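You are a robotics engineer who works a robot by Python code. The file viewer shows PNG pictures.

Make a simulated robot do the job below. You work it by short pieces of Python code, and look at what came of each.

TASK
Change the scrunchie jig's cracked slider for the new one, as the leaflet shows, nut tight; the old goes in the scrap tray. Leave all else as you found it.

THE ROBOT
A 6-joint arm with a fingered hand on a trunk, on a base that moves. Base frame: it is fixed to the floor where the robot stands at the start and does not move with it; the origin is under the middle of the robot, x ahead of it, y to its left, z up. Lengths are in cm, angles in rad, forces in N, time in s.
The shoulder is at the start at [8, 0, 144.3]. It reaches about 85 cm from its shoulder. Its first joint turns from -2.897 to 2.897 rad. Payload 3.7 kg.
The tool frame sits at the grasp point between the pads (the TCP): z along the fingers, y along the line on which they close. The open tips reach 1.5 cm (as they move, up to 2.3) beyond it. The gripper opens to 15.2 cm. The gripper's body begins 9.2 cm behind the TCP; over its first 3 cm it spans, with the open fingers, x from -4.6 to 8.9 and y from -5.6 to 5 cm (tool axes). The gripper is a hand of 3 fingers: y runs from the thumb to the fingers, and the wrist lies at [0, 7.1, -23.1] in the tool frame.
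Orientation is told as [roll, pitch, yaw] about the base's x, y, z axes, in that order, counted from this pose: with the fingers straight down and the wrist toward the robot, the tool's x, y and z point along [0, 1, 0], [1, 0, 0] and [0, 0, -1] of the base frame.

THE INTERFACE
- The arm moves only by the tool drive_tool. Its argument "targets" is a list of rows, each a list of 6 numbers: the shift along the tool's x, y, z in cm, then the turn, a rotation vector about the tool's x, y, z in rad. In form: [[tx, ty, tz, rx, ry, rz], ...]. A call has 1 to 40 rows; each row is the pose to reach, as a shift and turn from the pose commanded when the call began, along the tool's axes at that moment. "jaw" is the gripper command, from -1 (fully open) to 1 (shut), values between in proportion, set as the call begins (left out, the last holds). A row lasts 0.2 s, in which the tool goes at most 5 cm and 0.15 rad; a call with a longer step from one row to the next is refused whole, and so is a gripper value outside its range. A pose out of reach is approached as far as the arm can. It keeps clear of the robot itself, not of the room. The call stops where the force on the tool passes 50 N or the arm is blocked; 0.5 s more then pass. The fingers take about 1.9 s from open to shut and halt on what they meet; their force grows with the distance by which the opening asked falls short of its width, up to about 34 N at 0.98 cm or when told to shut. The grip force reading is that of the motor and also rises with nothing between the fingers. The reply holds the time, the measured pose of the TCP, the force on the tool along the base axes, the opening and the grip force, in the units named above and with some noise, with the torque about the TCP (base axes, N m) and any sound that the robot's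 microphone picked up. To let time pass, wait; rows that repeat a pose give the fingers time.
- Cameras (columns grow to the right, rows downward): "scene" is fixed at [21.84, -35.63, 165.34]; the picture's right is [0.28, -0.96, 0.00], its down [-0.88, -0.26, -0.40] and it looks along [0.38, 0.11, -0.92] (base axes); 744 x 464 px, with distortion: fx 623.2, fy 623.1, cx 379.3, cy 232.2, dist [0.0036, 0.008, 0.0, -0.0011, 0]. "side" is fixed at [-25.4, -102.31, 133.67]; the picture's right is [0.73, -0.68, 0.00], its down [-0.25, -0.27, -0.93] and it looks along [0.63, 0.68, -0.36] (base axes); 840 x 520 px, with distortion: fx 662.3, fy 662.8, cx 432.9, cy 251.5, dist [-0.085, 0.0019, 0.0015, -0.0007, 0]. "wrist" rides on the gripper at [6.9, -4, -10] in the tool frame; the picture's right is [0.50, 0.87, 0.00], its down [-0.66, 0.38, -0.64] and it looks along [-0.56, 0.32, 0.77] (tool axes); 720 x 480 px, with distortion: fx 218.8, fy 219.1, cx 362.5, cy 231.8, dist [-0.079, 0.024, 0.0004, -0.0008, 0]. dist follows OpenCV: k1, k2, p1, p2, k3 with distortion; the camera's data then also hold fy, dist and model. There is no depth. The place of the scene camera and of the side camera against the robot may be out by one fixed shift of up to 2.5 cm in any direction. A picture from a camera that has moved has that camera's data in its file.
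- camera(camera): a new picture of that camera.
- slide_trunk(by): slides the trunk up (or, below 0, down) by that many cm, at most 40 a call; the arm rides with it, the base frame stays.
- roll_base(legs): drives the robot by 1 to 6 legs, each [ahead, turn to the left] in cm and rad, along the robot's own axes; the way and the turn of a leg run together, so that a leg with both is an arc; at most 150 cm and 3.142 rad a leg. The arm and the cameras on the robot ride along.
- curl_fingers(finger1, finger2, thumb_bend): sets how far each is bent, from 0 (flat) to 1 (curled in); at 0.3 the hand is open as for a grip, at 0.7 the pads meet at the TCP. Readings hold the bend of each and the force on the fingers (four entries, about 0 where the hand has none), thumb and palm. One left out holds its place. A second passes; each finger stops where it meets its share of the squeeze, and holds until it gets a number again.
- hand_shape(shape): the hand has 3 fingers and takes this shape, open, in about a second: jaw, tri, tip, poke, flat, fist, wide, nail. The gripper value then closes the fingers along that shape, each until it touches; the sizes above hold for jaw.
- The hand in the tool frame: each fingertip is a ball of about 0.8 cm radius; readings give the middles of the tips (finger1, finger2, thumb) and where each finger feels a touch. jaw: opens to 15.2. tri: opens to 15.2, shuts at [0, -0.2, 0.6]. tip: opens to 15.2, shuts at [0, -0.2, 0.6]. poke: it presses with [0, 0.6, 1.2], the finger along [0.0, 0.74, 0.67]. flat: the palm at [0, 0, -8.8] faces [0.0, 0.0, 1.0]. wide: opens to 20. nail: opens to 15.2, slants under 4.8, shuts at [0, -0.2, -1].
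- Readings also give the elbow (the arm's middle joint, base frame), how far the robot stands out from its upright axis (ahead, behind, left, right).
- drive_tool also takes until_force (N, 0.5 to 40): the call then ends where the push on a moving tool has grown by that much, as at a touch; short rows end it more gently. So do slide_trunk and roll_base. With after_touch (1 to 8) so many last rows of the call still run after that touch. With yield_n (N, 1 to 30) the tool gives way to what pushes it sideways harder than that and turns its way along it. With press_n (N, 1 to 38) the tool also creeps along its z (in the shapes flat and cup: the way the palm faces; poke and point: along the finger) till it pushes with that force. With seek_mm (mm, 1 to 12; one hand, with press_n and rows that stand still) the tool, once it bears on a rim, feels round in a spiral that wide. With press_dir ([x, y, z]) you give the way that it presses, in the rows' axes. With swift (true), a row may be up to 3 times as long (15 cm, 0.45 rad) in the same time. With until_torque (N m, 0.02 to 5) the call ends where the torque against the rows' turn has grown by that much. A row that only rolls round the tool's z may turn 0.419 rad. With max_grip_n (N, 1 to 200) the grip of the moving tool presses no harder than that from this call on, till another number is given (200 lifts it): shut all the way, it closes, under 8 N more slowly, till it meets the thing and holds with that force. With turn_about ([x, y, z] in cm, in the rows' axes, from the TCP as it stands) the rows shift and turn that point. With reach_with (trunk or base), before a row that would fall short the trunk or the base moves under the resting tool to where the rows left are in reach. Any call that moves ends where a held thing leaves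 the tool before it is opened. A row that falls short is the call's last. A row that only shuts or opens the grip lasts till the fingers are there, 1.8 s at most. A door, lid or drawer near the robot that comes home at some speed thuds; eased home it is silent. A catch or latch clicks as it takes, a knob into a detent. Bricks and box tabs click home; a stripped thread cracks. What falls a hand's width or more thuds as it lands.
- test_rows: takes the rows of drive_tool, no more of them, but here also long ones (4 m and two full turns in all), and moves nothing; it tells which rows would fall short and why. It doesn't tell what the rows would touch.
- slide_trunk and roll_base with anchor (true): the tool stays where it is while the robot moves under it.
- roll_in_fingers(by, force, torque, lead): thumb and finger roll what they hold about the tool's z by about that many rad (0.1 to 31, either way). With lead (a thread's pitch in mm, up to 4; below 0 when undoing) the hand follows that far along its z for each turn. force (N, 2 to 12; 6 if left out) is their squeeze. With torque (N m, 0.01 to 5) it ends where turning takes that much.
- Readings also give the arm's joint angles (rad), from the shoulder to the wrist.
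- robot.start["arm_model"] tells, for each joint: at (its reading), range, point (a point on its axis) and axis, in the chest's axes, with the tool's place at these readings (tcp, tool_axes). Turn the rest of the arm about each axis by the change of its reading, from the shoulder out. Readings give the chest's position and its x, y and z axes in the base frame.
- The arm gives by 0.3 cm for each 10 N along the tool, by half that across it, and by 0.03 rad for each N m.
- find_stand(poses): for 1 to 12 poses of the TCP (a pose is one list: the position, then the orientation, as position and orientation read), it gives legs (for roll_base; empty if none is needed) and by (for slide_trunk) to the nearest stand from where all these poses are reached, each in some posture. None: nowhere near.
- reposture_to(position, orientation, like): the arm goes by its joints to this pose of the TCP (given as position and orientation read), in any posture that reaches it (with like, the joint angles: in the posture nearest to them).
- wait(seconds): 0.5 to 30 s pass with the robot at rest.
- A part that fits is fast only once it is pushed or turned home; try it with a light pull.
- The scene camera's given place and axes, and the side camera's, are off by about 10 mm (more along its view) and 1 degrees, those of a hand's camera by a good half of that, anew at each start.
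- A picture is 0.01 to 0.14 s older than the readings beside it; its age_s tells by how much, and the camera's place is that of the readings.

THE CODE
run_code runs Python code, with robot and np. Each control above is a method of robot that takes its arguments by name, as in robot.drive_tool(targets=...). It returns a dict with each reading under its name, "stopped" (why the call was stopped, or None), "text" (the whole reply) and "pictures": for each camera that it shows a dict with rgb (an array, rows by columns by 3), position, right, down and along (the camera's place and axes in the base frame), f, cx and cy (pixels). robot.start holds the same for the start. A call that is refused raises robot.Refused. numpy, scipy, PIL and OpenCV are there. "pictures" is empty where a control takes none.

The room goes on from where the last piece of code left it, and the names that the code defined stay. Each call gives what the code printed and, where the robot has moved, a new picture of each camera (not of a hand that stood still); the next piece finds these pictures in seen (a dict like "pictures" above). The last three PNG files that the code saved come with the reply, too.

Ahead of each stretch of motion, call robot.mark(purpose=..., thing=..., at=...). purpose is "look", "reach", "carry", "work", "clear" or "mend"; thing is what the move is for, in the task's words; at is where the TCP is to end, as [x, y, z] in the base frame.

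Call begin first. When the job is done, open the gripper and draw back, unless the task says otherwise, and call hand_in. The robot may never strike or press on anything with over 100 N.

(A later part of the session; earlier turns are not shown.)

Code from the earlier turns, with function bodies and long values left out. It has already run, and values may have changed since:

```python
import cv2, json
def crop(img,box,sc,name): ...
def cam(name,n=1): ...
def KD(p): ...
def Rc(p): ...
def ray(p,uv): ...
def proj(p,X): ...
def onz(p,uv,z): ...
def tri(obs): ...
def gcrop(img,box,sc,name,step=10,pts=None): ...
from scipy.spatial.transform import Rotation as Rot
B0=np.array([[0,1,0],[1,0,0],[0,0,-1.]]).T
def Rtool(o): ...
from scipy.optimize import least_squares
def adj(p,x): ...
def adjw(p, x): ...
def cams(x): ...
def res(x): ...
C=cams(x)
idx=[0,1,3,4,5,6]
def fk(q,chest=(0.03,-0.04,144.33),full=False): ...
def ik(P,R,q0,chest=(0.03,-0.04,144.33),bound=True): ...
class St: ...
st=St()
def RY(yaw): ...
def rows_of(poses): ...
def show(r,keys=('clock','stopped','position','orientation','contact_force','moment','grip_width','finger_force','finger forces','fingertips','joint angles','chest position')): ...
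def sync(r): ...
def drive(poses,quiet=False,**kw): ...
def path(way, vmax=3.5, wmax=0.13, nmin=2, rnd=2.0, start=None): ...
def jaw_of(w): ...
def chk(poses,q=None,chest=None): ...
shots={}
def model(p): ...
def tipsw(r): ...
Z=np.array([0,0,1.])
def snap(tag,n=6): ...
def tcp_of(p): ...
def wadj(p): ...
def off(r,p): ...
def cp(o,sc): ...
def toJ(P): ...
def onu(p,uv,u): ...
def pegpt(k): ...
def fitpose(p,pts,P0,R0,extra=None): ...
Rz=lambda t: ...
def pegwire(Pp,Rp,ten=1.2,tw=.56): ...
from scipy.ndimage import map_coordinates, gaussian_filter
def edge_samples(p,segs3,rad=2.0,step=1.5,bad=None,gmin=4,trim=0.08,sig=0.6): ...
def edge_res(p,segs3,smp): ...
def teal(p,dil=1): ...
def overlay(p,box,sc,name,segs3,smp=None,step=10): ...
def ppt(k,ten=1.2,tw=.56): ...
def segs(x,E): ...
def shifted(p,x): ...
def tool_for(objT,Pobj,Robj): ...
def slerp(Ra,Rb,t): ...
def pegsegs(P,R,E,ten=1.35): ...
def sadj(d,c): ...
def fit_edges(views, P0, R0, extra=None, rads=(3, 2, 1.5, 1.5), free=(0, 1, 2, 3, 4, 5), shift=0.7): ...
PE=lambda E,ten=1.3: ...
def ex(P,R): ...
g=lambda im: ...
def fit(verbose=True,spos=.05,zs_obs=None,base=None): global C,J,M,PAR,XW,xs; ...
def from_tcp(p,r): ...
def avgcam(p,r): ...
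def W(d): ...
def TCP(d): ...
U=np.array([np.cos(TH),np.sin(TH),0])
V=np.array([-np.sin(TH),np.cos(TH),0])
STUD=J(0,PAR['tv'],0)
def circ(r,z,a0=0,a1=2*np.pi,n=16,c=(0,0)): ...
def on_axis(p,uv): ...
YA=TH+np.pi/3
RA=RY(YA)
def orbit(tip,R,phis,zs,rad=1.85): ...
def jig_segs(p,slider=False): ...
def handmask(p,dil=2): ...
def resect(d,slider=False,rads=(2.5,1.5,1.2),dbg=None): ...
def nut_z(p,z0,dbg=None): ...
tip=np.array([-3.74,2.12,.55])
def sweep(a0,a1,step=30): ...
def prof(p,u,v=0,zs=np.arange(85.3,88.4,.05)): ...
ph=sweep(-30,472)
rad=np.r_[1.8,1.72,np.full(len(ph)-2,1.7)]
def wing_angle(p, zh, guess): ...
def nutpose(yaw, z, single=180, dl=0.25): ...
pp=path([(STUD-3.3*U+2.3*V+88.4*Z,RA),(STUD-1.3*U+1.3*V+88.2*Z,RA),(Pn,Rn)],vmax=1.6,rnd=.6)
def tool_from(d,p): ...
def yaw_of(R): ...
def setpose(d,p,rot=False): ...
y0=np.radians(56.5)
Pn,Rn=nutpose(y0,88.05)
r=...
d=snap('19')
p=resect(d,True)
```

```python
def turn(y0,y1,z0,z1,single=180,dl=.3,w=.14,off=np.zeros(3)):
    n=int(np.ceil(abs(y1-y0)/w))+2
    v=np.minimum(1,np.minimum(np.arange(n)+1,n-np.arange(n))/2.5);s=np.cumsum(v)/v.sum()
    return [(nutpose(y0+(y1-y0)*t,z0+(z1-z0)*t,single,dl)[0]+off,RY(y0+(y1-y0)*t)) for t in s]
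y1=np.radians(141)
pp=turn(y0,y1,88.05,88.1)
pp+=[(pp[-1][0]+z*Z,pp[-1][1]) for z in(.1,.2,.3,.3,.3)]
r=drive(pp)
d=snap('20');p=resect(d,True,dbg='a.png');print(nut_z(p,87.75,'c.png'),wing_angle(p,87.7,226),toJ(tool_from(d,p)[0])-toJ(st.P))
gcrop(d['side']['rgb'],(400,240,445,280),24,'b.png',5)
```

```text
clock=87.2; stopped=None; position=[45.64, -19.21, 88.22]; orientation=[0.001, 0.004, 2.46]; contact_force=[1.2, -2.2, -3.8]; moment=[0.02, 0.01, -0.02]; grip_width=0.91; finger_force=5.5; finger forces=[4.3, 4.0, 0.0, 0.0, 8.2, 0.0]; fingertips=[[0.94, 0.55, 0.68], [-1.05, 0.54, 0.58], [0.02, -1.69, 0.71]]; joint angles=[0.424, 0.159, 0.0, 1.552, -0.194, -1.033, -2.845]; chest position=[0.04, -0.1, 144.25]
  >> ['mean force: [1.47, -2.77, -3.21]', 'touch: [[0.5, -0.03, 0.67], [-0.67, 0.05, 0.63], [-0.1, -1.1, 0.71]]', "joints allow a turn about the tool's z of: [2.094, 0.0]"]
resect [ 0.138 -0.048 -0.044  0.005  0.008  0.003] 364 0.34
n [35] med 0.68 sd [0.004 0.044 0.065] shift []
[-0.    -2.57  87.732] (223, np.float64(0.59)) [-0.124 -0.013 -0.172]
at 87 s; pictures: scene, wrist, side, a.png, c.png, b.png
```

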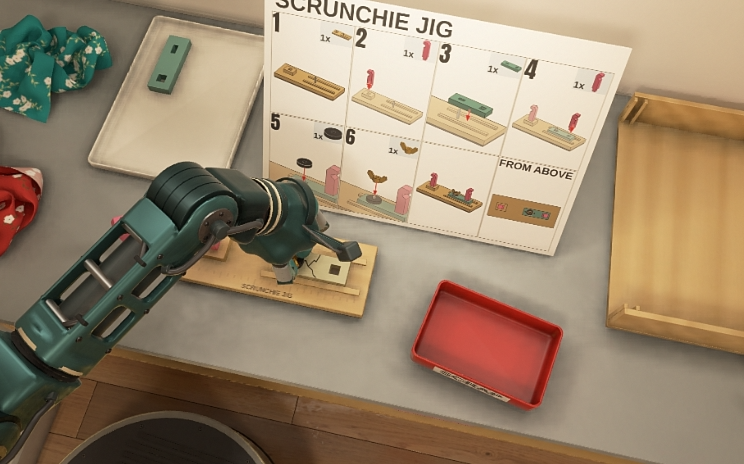

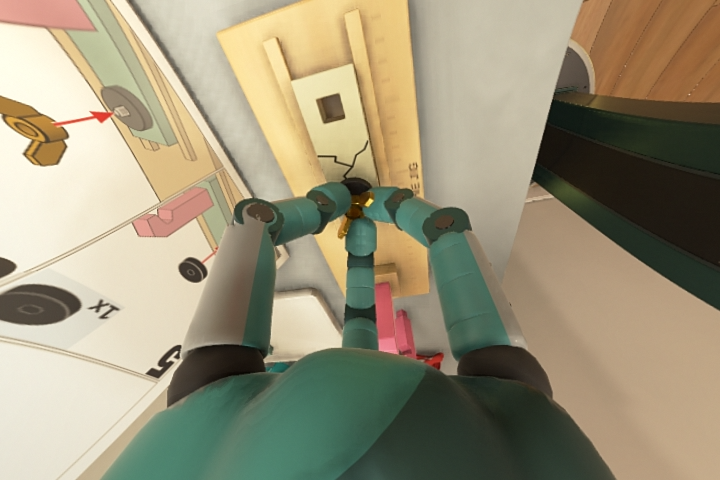

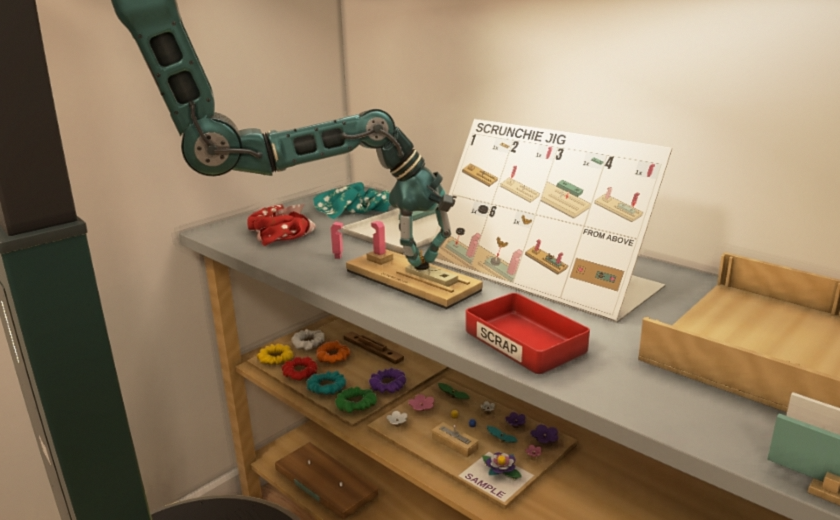

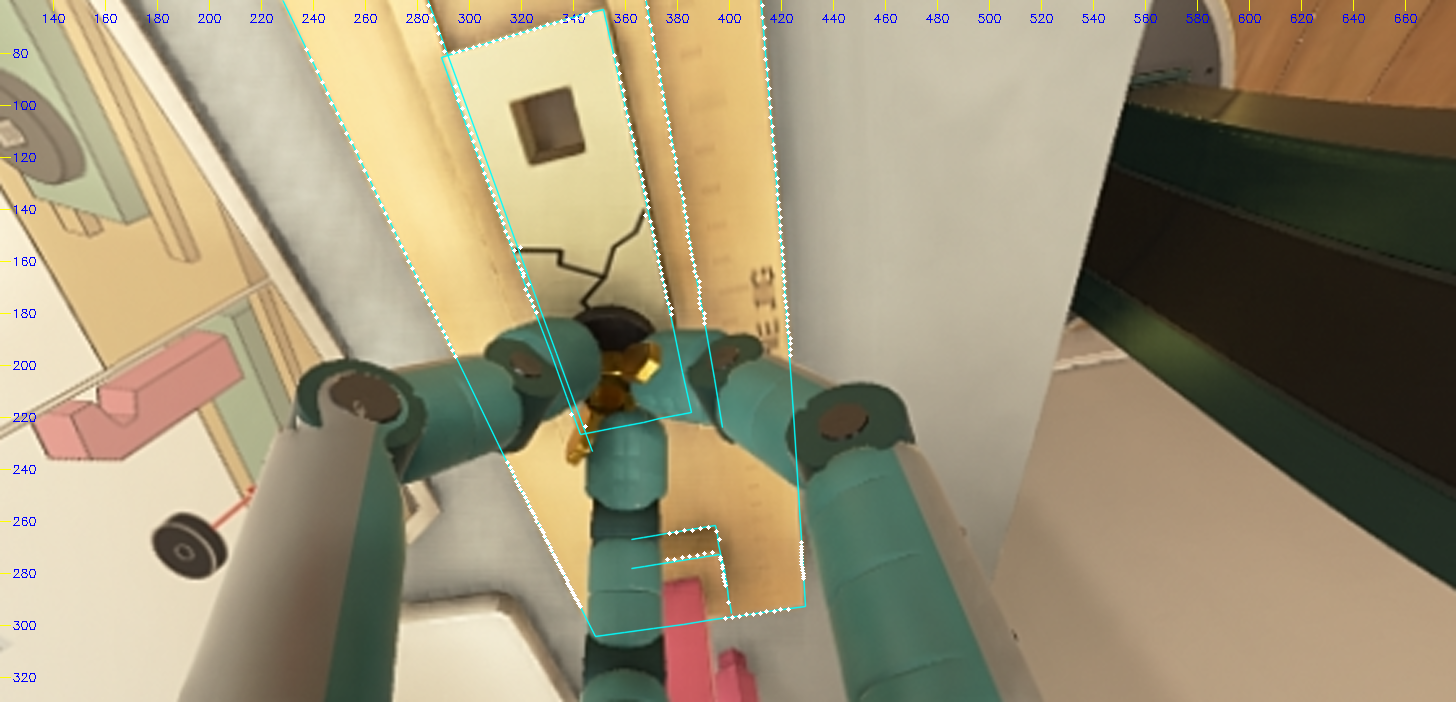

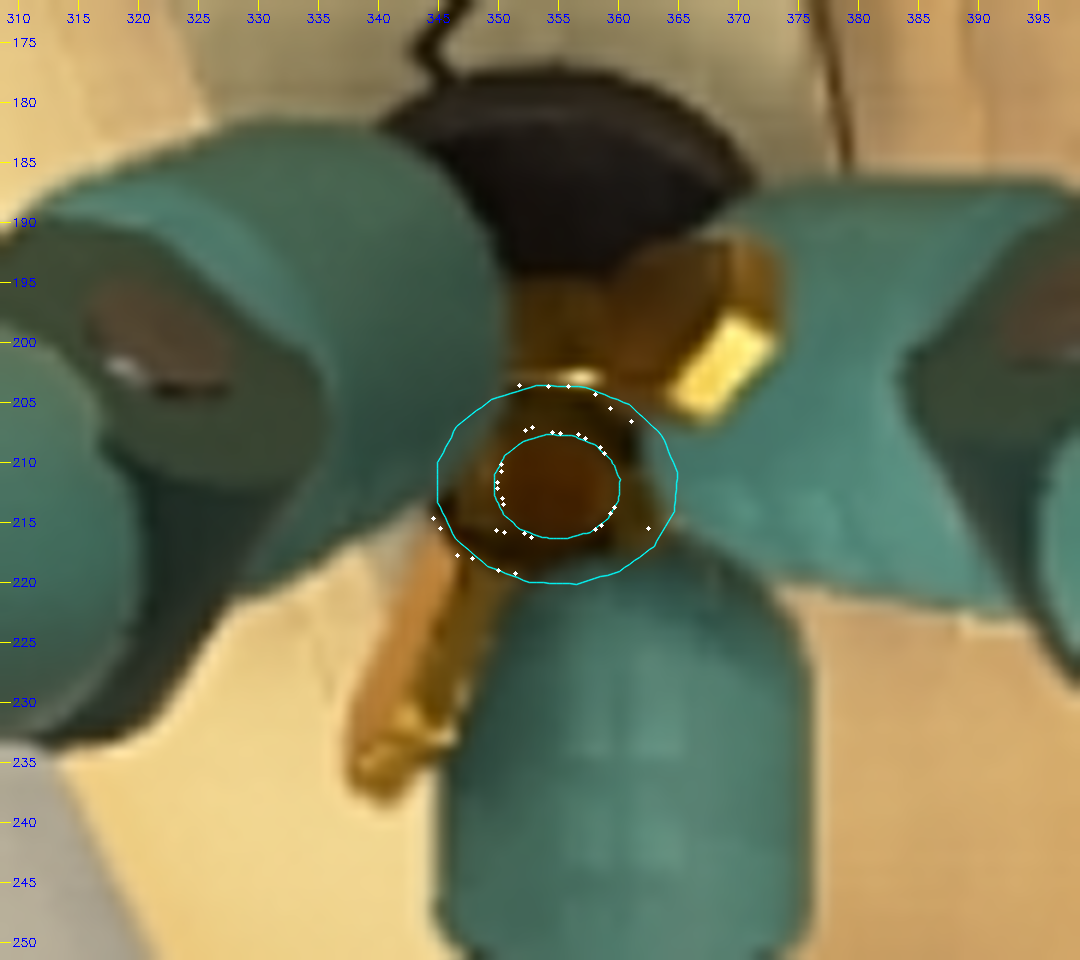

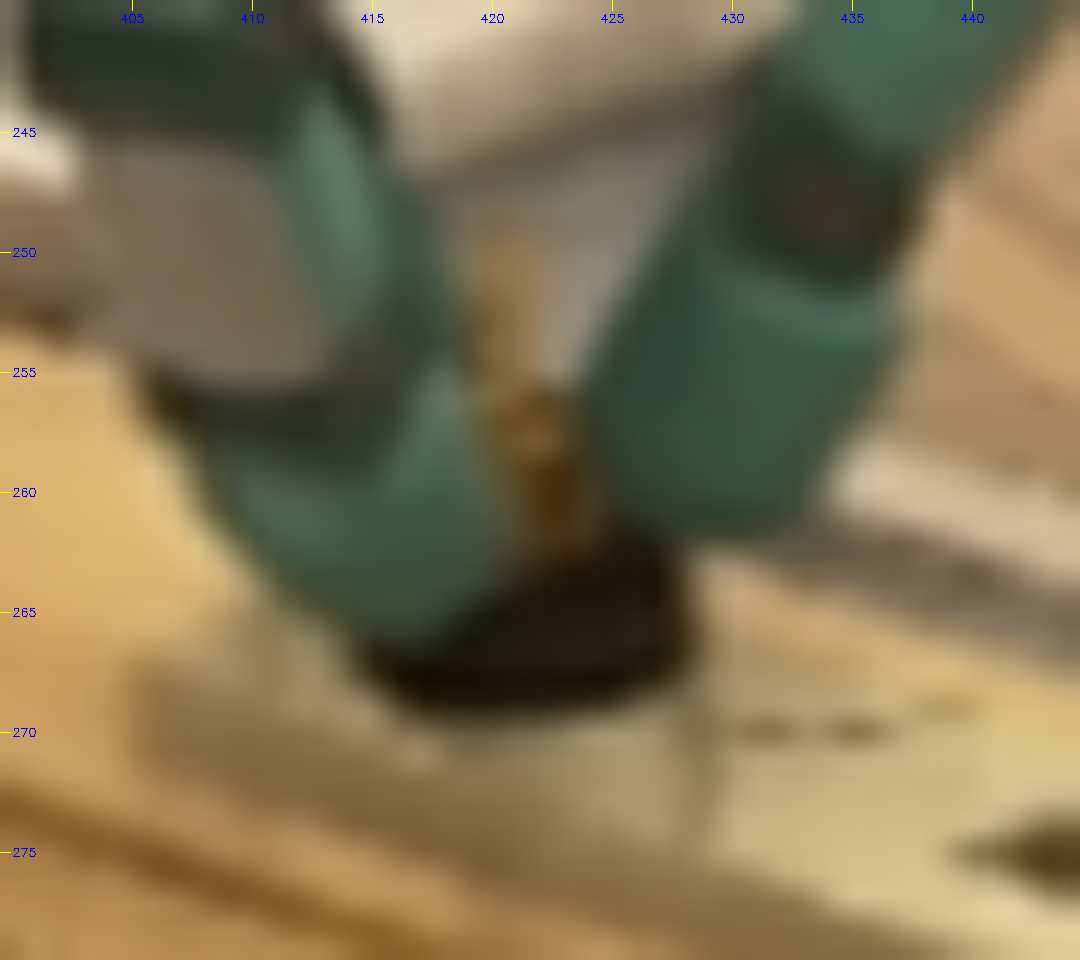

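```python
def ease(n,k=2.5):
    v=np.minimum(1,np.minimum(np.arange(n)+1,n-np.arange(n))/k);return np.cumsum(v)/v.sum()
def windback(y_to,z,single,w=5.0,dl=.3,off=np.zeros(3)):
    ya=yaw_of(st.R)[2];ya=y_to+((ya-y_to+np.pi)%(2*np.pi)-np.pi);Pn=nutpose(y_to,z,single,dl)[0]+off;P0=st.P.copy()
    R0=st.R
    pp=[(P0,R0),(P0+(Pn-P0)*.3,R0),(Pn,R0)]
    n=int(np.ceil(abs(y_to-ya)/.28))+2
    pp+=[(Pn,R0@Rz(-(y_to-ya)*t)) for t in ease(n)]
    return drive(pp,jaw=jaw_of(w))
ya=np.radians(20)
st.P=st.P+np.array([-.05,0,0])
r=windback(ya,88.08,-60)
d=snap('21');p=resect(d,True);print(nut_z(p,87.7,'c.png'),wing_angle(p,87.7,45),toJ(tool_from(d,p)[0])-toJ(st.P),yaw_of(tool_from(d,p)[1]))
```

```text
clock=91.6; stopped=None; position=[45.91, -19.22, 88.17]; orientation=[-0.004, 0.005, 0.346]; contact_force=[1.1, -0.3, -0.4]; moment=[-0.01, -0.02, 0.0]; grip_width=4.98; finger_force=0.0; finger forces=[0.0, 0.0, 0.0, 0.0, 0.1, 0.0]; fingertips=[[2.91, 1.71, 0.72], [-2.89, 1.73, 0.59], [0.0, -3.34, 0.6]]; joint angles=[0.358, 0.592, 0.0, 0.853, -0.475, -1.97, -0.77]; chest position=[-0.06, -0.06, 144.31]
  >> ["joints allow a turn about the tool's z of: [0.175, -2.094]"]
resect [-0.223  0.368 -0.503 -0.02  -0.024  0.   ] 407 0.72
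n [37] med 1.14 sd [0.003 0.021 0.031] shift []
[-0.    -2.634 87.559] (56, np.float64(0.55)) [ 0.048  0.083 -0.17 ] [-0.032 -0.012  0.348]
at 92 s; pictures: scene, wrist, side, c.png
```

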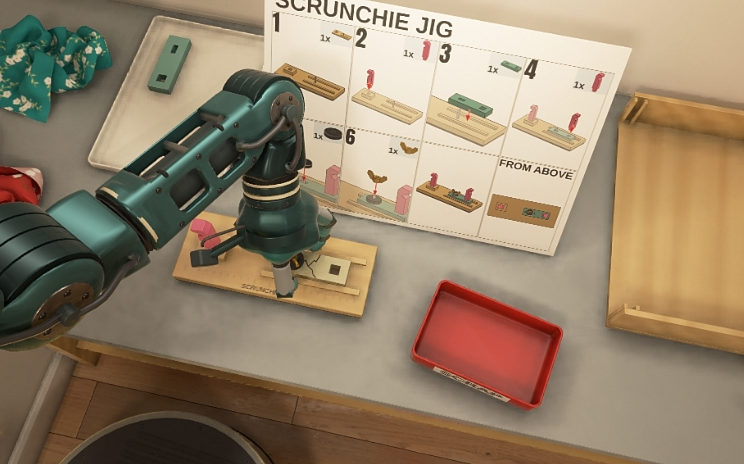

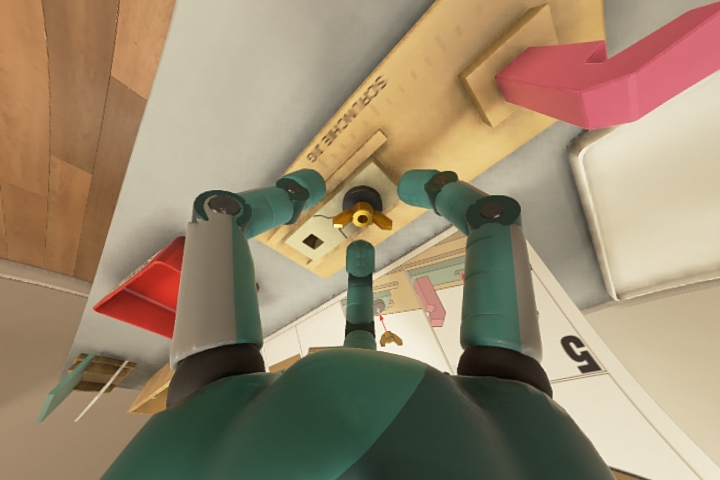

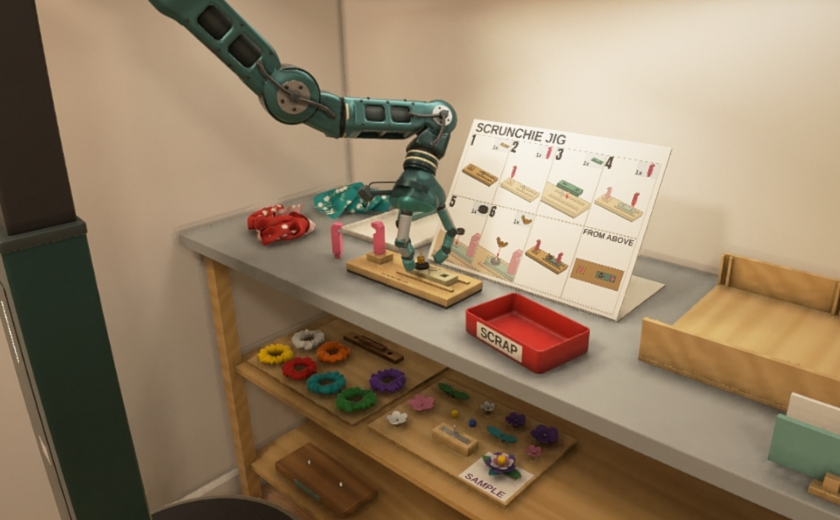

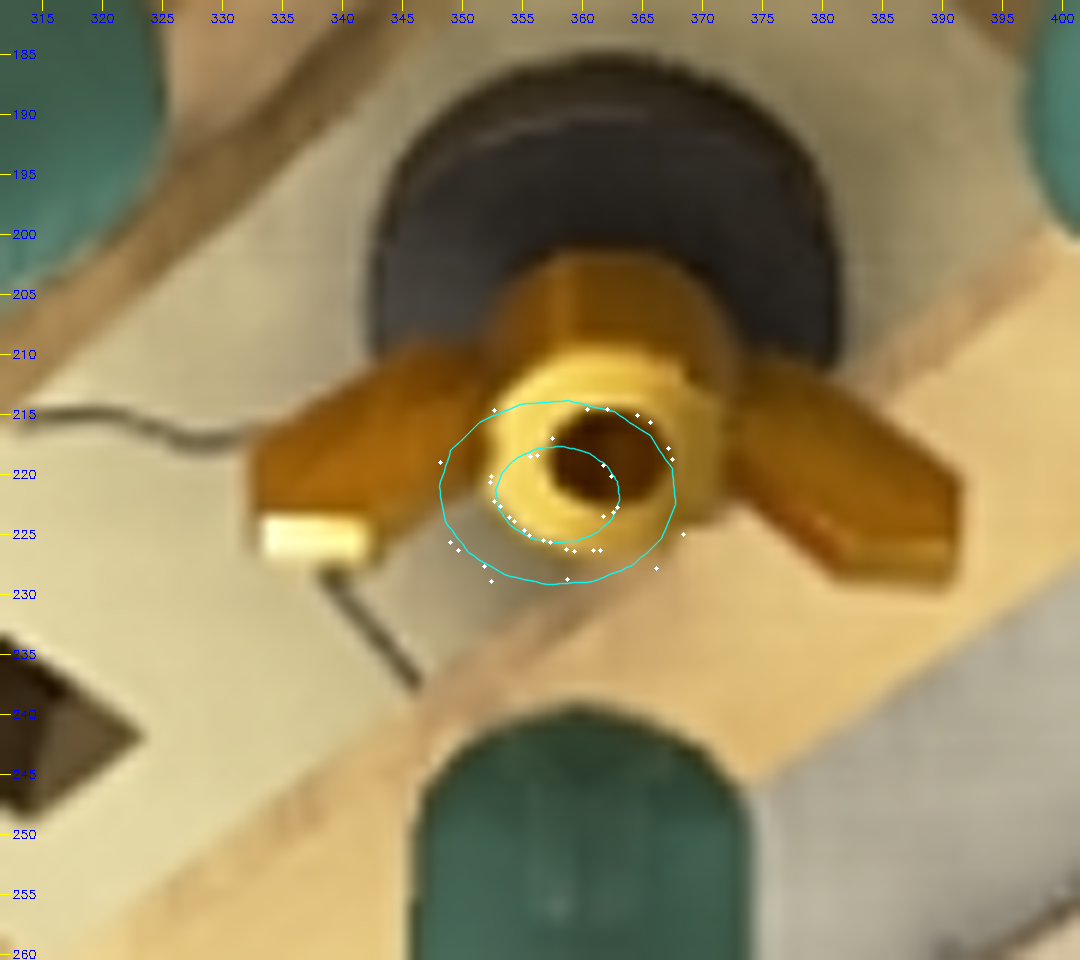

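```python
def jigmoved(d):
    for box in((168,255,200,290),(335,270,385,325)):
        x0_,y0_,x1_,y1_=box;print(np.round(cv2.phaseCorrelate(g(shots['9']['scene']['rgb'])[y0_:y1_,x0_:x1_],g(d['scene']['rgb'])[y0_:y1_,x0_:x1_],cv2.createHanningWindow((x1_-x0_,y1_-y0_),cv2.CV_32F))[0],2),end=' ')
    print()
jigmoved(d)
gcrop(shots['21']['wrist']['rgb'],(240,0,620,290),4,'a.png',10,proj(W(shots['21']),list(M.values())))
gcrop(shots['20']['wrist']['rgb'],(200,0,450,320),4,'b.png',10,proj(W(shots['20']),list(M.values())))
print(W(d)['position'],shots['21']['wrist']['position'],tcp_of(shots['21']['wrist'])[0])
```

```text
[-0.04 -0.27] [-0.07  0.06] 
[ 39.701 -14.102  98.886] [ 39.63 -14.03  98.11] [ 45.766 -19.239  88.15 ]
at 92 s; pictures: a.png, b.png
```

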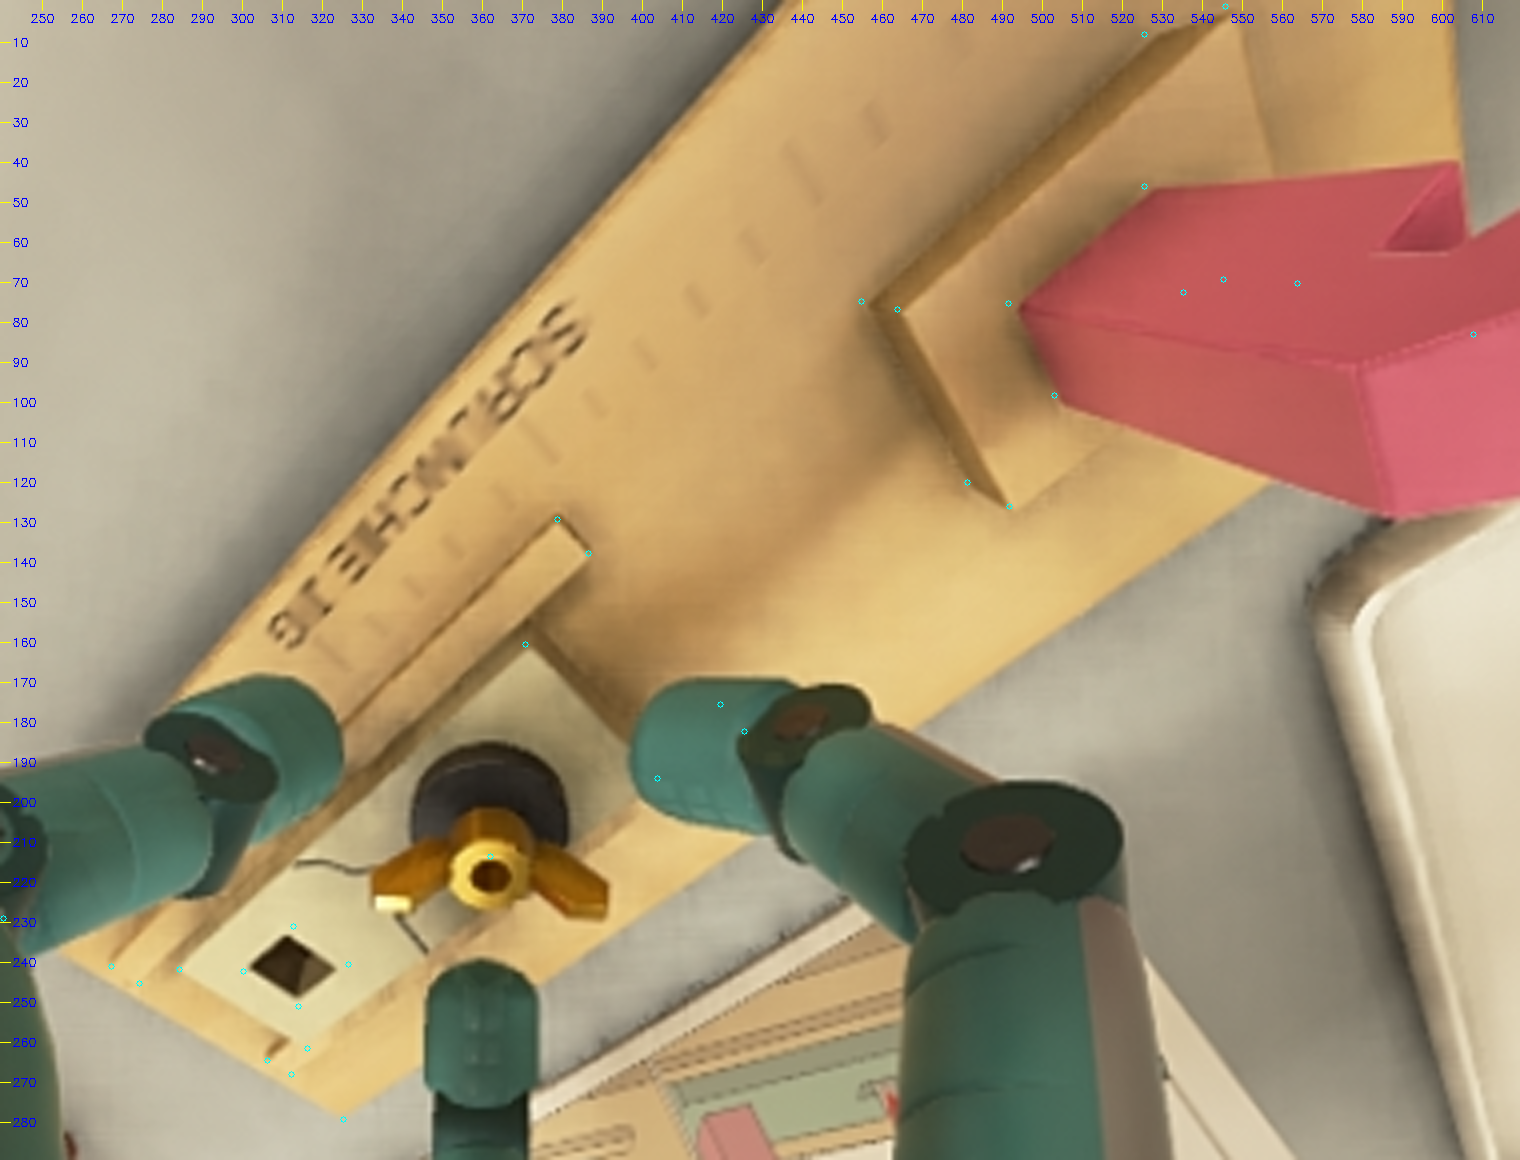

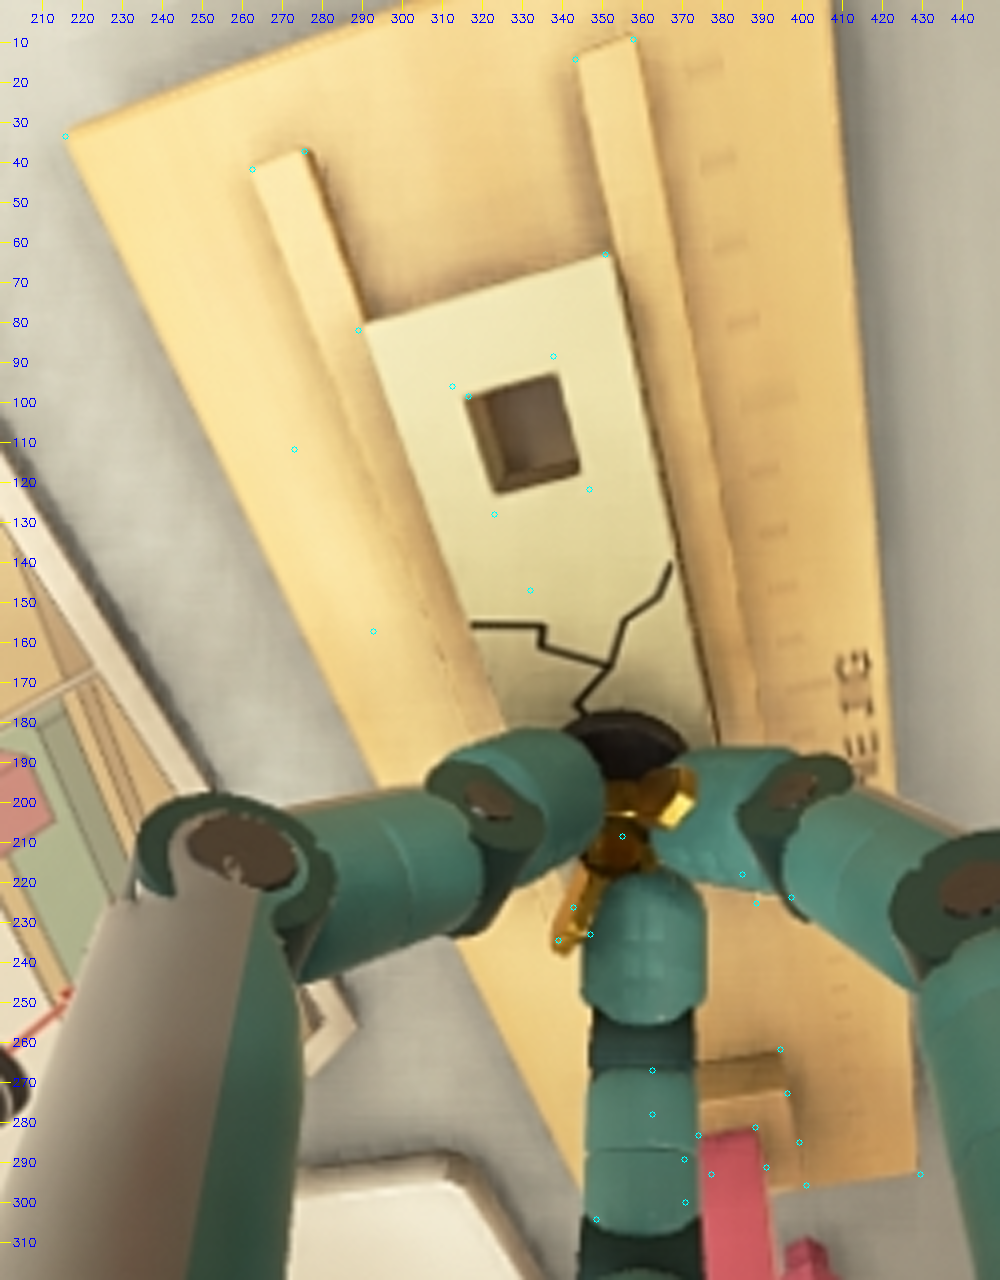

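```python
def resect(d,slider=False,rads=(2.5,1.5,1.2),dbg=None,k=4):
    p0=W(d);sg=jig_segs(p0,slider);bad=handmask(p0);y=np.zeros(6)
    for rad in rads:
        sm=edge_samples(adj(p0,y),sg,rad,step=3,bad=bad,gmin=7)
        def f(y):
            e=edge_res(adj(p0,y),sg,sm)/.5
            return np.r_[np.sign(e)*np.sqrt(2*(np.sqrt(1+e*e)-1)),k*y[:3]/.08,k*y[3:]/.003]
        s=least_squares(f,y,x_scale=[.1]*3+[.003]*3,diff_step=None);y=s.x
    print('resect',y,len(sm),np.median(np.abs(s.fun)).round(2))
    p=adj(p0,y)
    if dbg: overlay(p,(120,60,680,330),2.6,dbg,sg,sm,20)
    return p
p=resect(d,True);print(nut_z(p,87.7),wing_angle(p,87.7,45),toJ(tool_from(d,p)[0])-toJ(st.P))
r=drive([(st.P,st.R)],jaw=1,max_grip_n=6)
def stroke(ya,yb,z,single):
    pp=turn(ya,yb,z,z+.05,single)
    pp+=[(pp[-1][0]+q*Z,pp[-1][1]) for q in(.1,.2,.3,.3,.3)]
    return drive(pp)
if r['finger_force']<4: r=drive([(st.P,st.R)]*3)
r=stroke(ya,y1,88.08,-60)
d=snap('22');p=resect(d,True);print(nut_z(p,87.85,'c.png'),toJ(tool_from(d,p)[0])-toJ(st.P));jigmoved(d)
```

```text
resect [ 0.026  0.036 -0.149 -0.004 -0.001  0.005] 434 1.18
n [62] med 0.67 sd [0.002 0.011 0.016] shift []
[-0.    -2.378 87.731] (38, np.float64(0.83)) [ 0.072 -0.056 -0.041]
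clock=93.7; stopped=None; position=[45.86, -19.18, 88.17]; orientation=[-0.004, 0.002, 0.349]; contact_force=[-0.6, 0.9, -0.9]; moment=[0.02, 0.01, 0.02]; grip_width=0.66; finger_force=5.4; finger forces=[5.8, 6.5, 0.1, 0.0, 4.8, 0.1]; fingertips=[[1.01, 0.65, 0.71], [-1.52, 0.8, 0.62], [-0.01, -1.0, 0.59]]; joint angles=[0.358, 0.588, 0.0, 0.86, -0.475, -1.97, -0.775]; chest position=[-0.06, -0.03, 144.31]
  >> ['mean force: [-0.13, 0.35, -0.07]', 'touch: [[0.42, 0.54, 0.71], [-0.89, 0.65, 0.59], [-0.15, -0.33, 0.62]]', "joints allow a turn about the tool's z of: [0.175, -2.094]"]
clock=98.8; stopped=None; position=[45.94, -19.6, 88.48]; orientation=[0.003, 0.004, 2.46]; contact_force=[0.7, -0.4, -0.4]; moment=[-0.01, -0.01, 0.01]; grip_width=0.67; finger_force=5.7; finger forces=[3.8, 8.1, 0.0, 0.0, 6.7, 0.0]; fingertips=[[0.93, 0.54, 0.62], [-1.52, 0.8, 0.62], [-0.01, -1.0, 0.59]]; joint angles=[0.433, 0.173, 0.0, 1.539, -0.188, -1.033, -2.854]; chest position=[-0.08, -0.01, 144.31]
  >> ['mean force: [0.41, -0.09, -0.4]', 'touch: [[0.26, 0.53, 0.6], [-1.06, 0.53, 0.78], [-0.33, -0.6, 0.63]]', "joints allow a turn about the tool's z of: [2.443, 0.0]"]
resect [-0.005 -0.03  -0.     0.002  0.001  0.001] 371 0.46
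n [12] med 0.54 sd [0.009 0.095 0.133] shift []
[-0.    -2.896 88.4  ] [-0.098  0.076 -0.006]
[ 0.18 -0.63] [-0.    0.04]
at 99 s; pictures: scene, wrist, side, c.png
```

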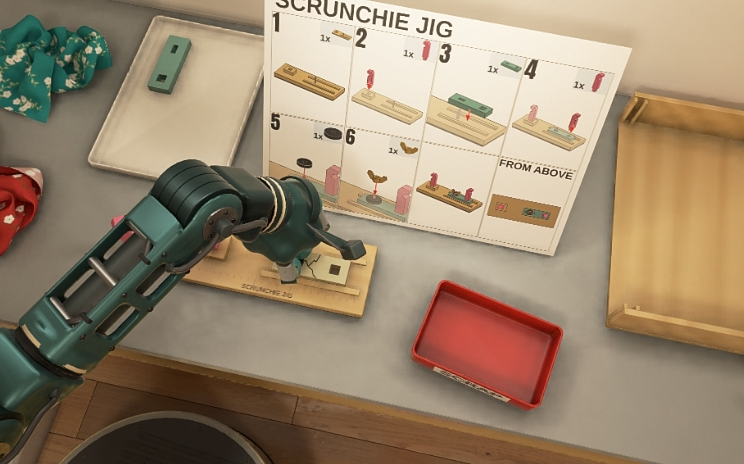

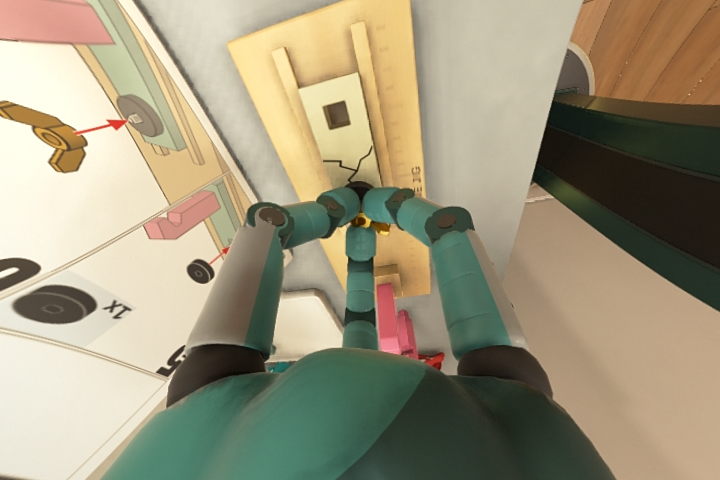

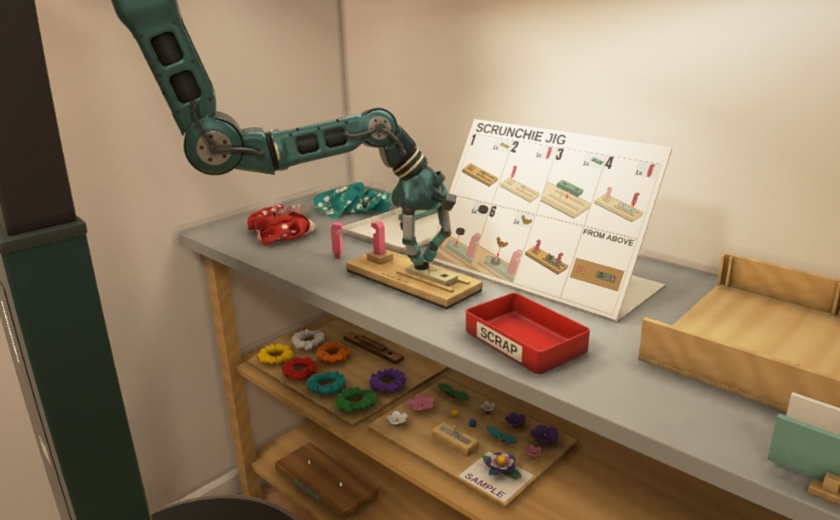

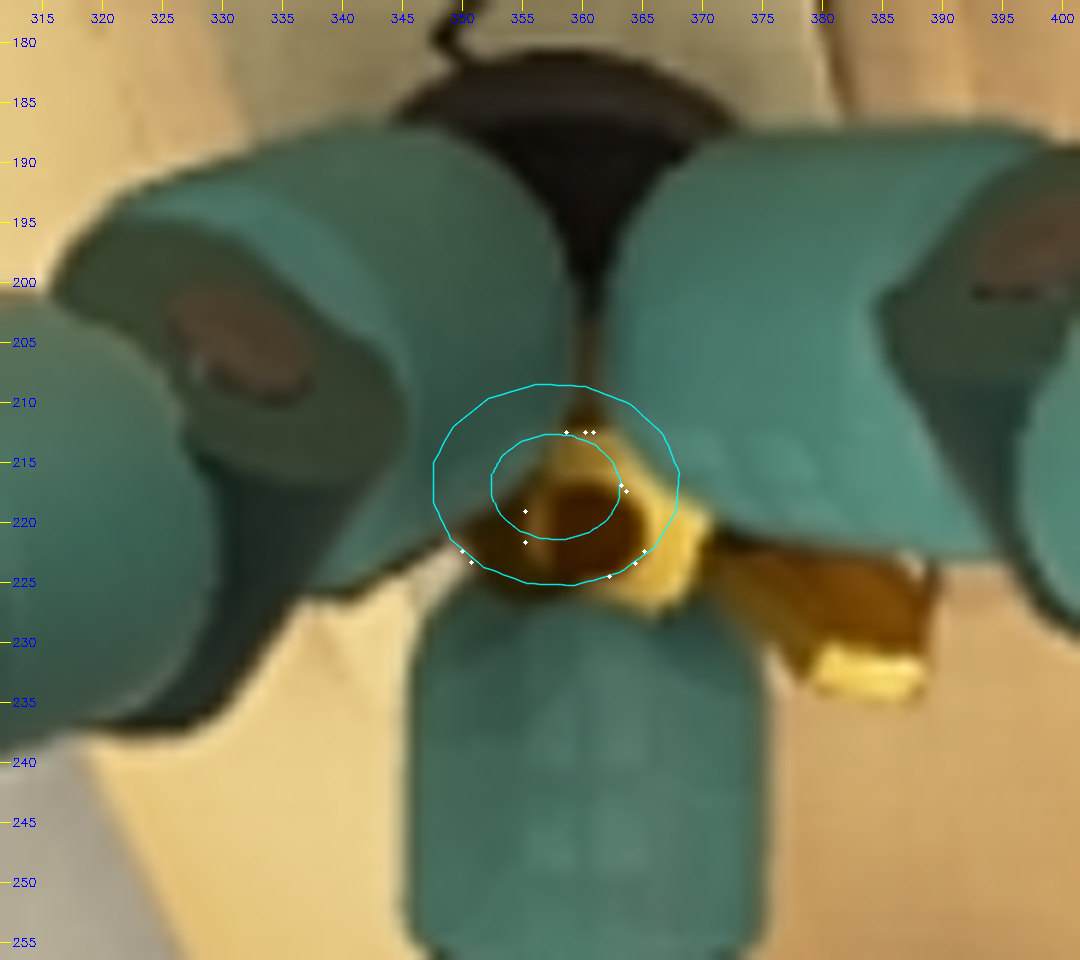

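```python
NUTP=np.array([36.5,-19.5,0]);yn=np.radians(135)
robot.mark(purpose='carry',thing="wing nut: lay it on the table for the moment",at=[36.5,-19.5,83.6])
pp=path([(st.P+2.2*Z,st.R),(NUTP+[3,0,89.5],RY(yn)),(NUTP+[0,0,87],RY(yn)),(NUTP+84.3*Z,RY(yn))],vmax=2.2,rnd=1.2)
t=robot.test_rows(targets=rows_of(pp))['text'];print(t,len(pp)); assert 'every row' in t
r=drive(pp)
d=snap('23')
gcrop(d['wrist']['rgb'],(315,175,405,255),12,'a.png',5)
c=proj(C['sd'],st.P)[0].astype(int);gcrop(d['side']['rgb'],(c[0]-30,c[1]-25,c[0]+30,c[1]+25),18,'b.png',5)
gcrop(d['scene']['rgb'],(255,225,385,315),10,'c.png')
```

```text
every row is in reach
fingertips at the last pose, as now bent (base frame): [[35.5, -19.8, 83.7], [37.0, -17.9, 83.7], [37.2, -20.2, 83.7]] 10
clock=101.3; stopped=None; position=[36.38, -19.51, 84.47]; orientation=[0.005, 0.003, 2.359]; contact_force=[0.0, 0.4, -0.1]; moment=[0.04, 0.01, -0.01]; grip_width=0.67; finger_force=3.8; finger forces=[3.1, 6.4, 0.0, 0.1, 5.1, 0.0]; fingertips=[[0.93, 0.54, 0.62], [-1.51, 0.96, 0.72], [-0.02, -1.09, 0.57]]; joint angles=[0.55, -0.066, 0.0, 1.672, -0.192, -0.927, -2.848]; chest position=[-0.09, -0.03, 144.31]
  >> ['touch: [[0.21, 0.48, 0.62], [-1.02, 0.41, 0.75], [-0.28, -0.55, 0.66]]', "joints allow a turn about the tool's z of: [2.094, 0.0]"]
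at 101 s; pictures: scene, wrist, side, a.png, b.png, c.png
```

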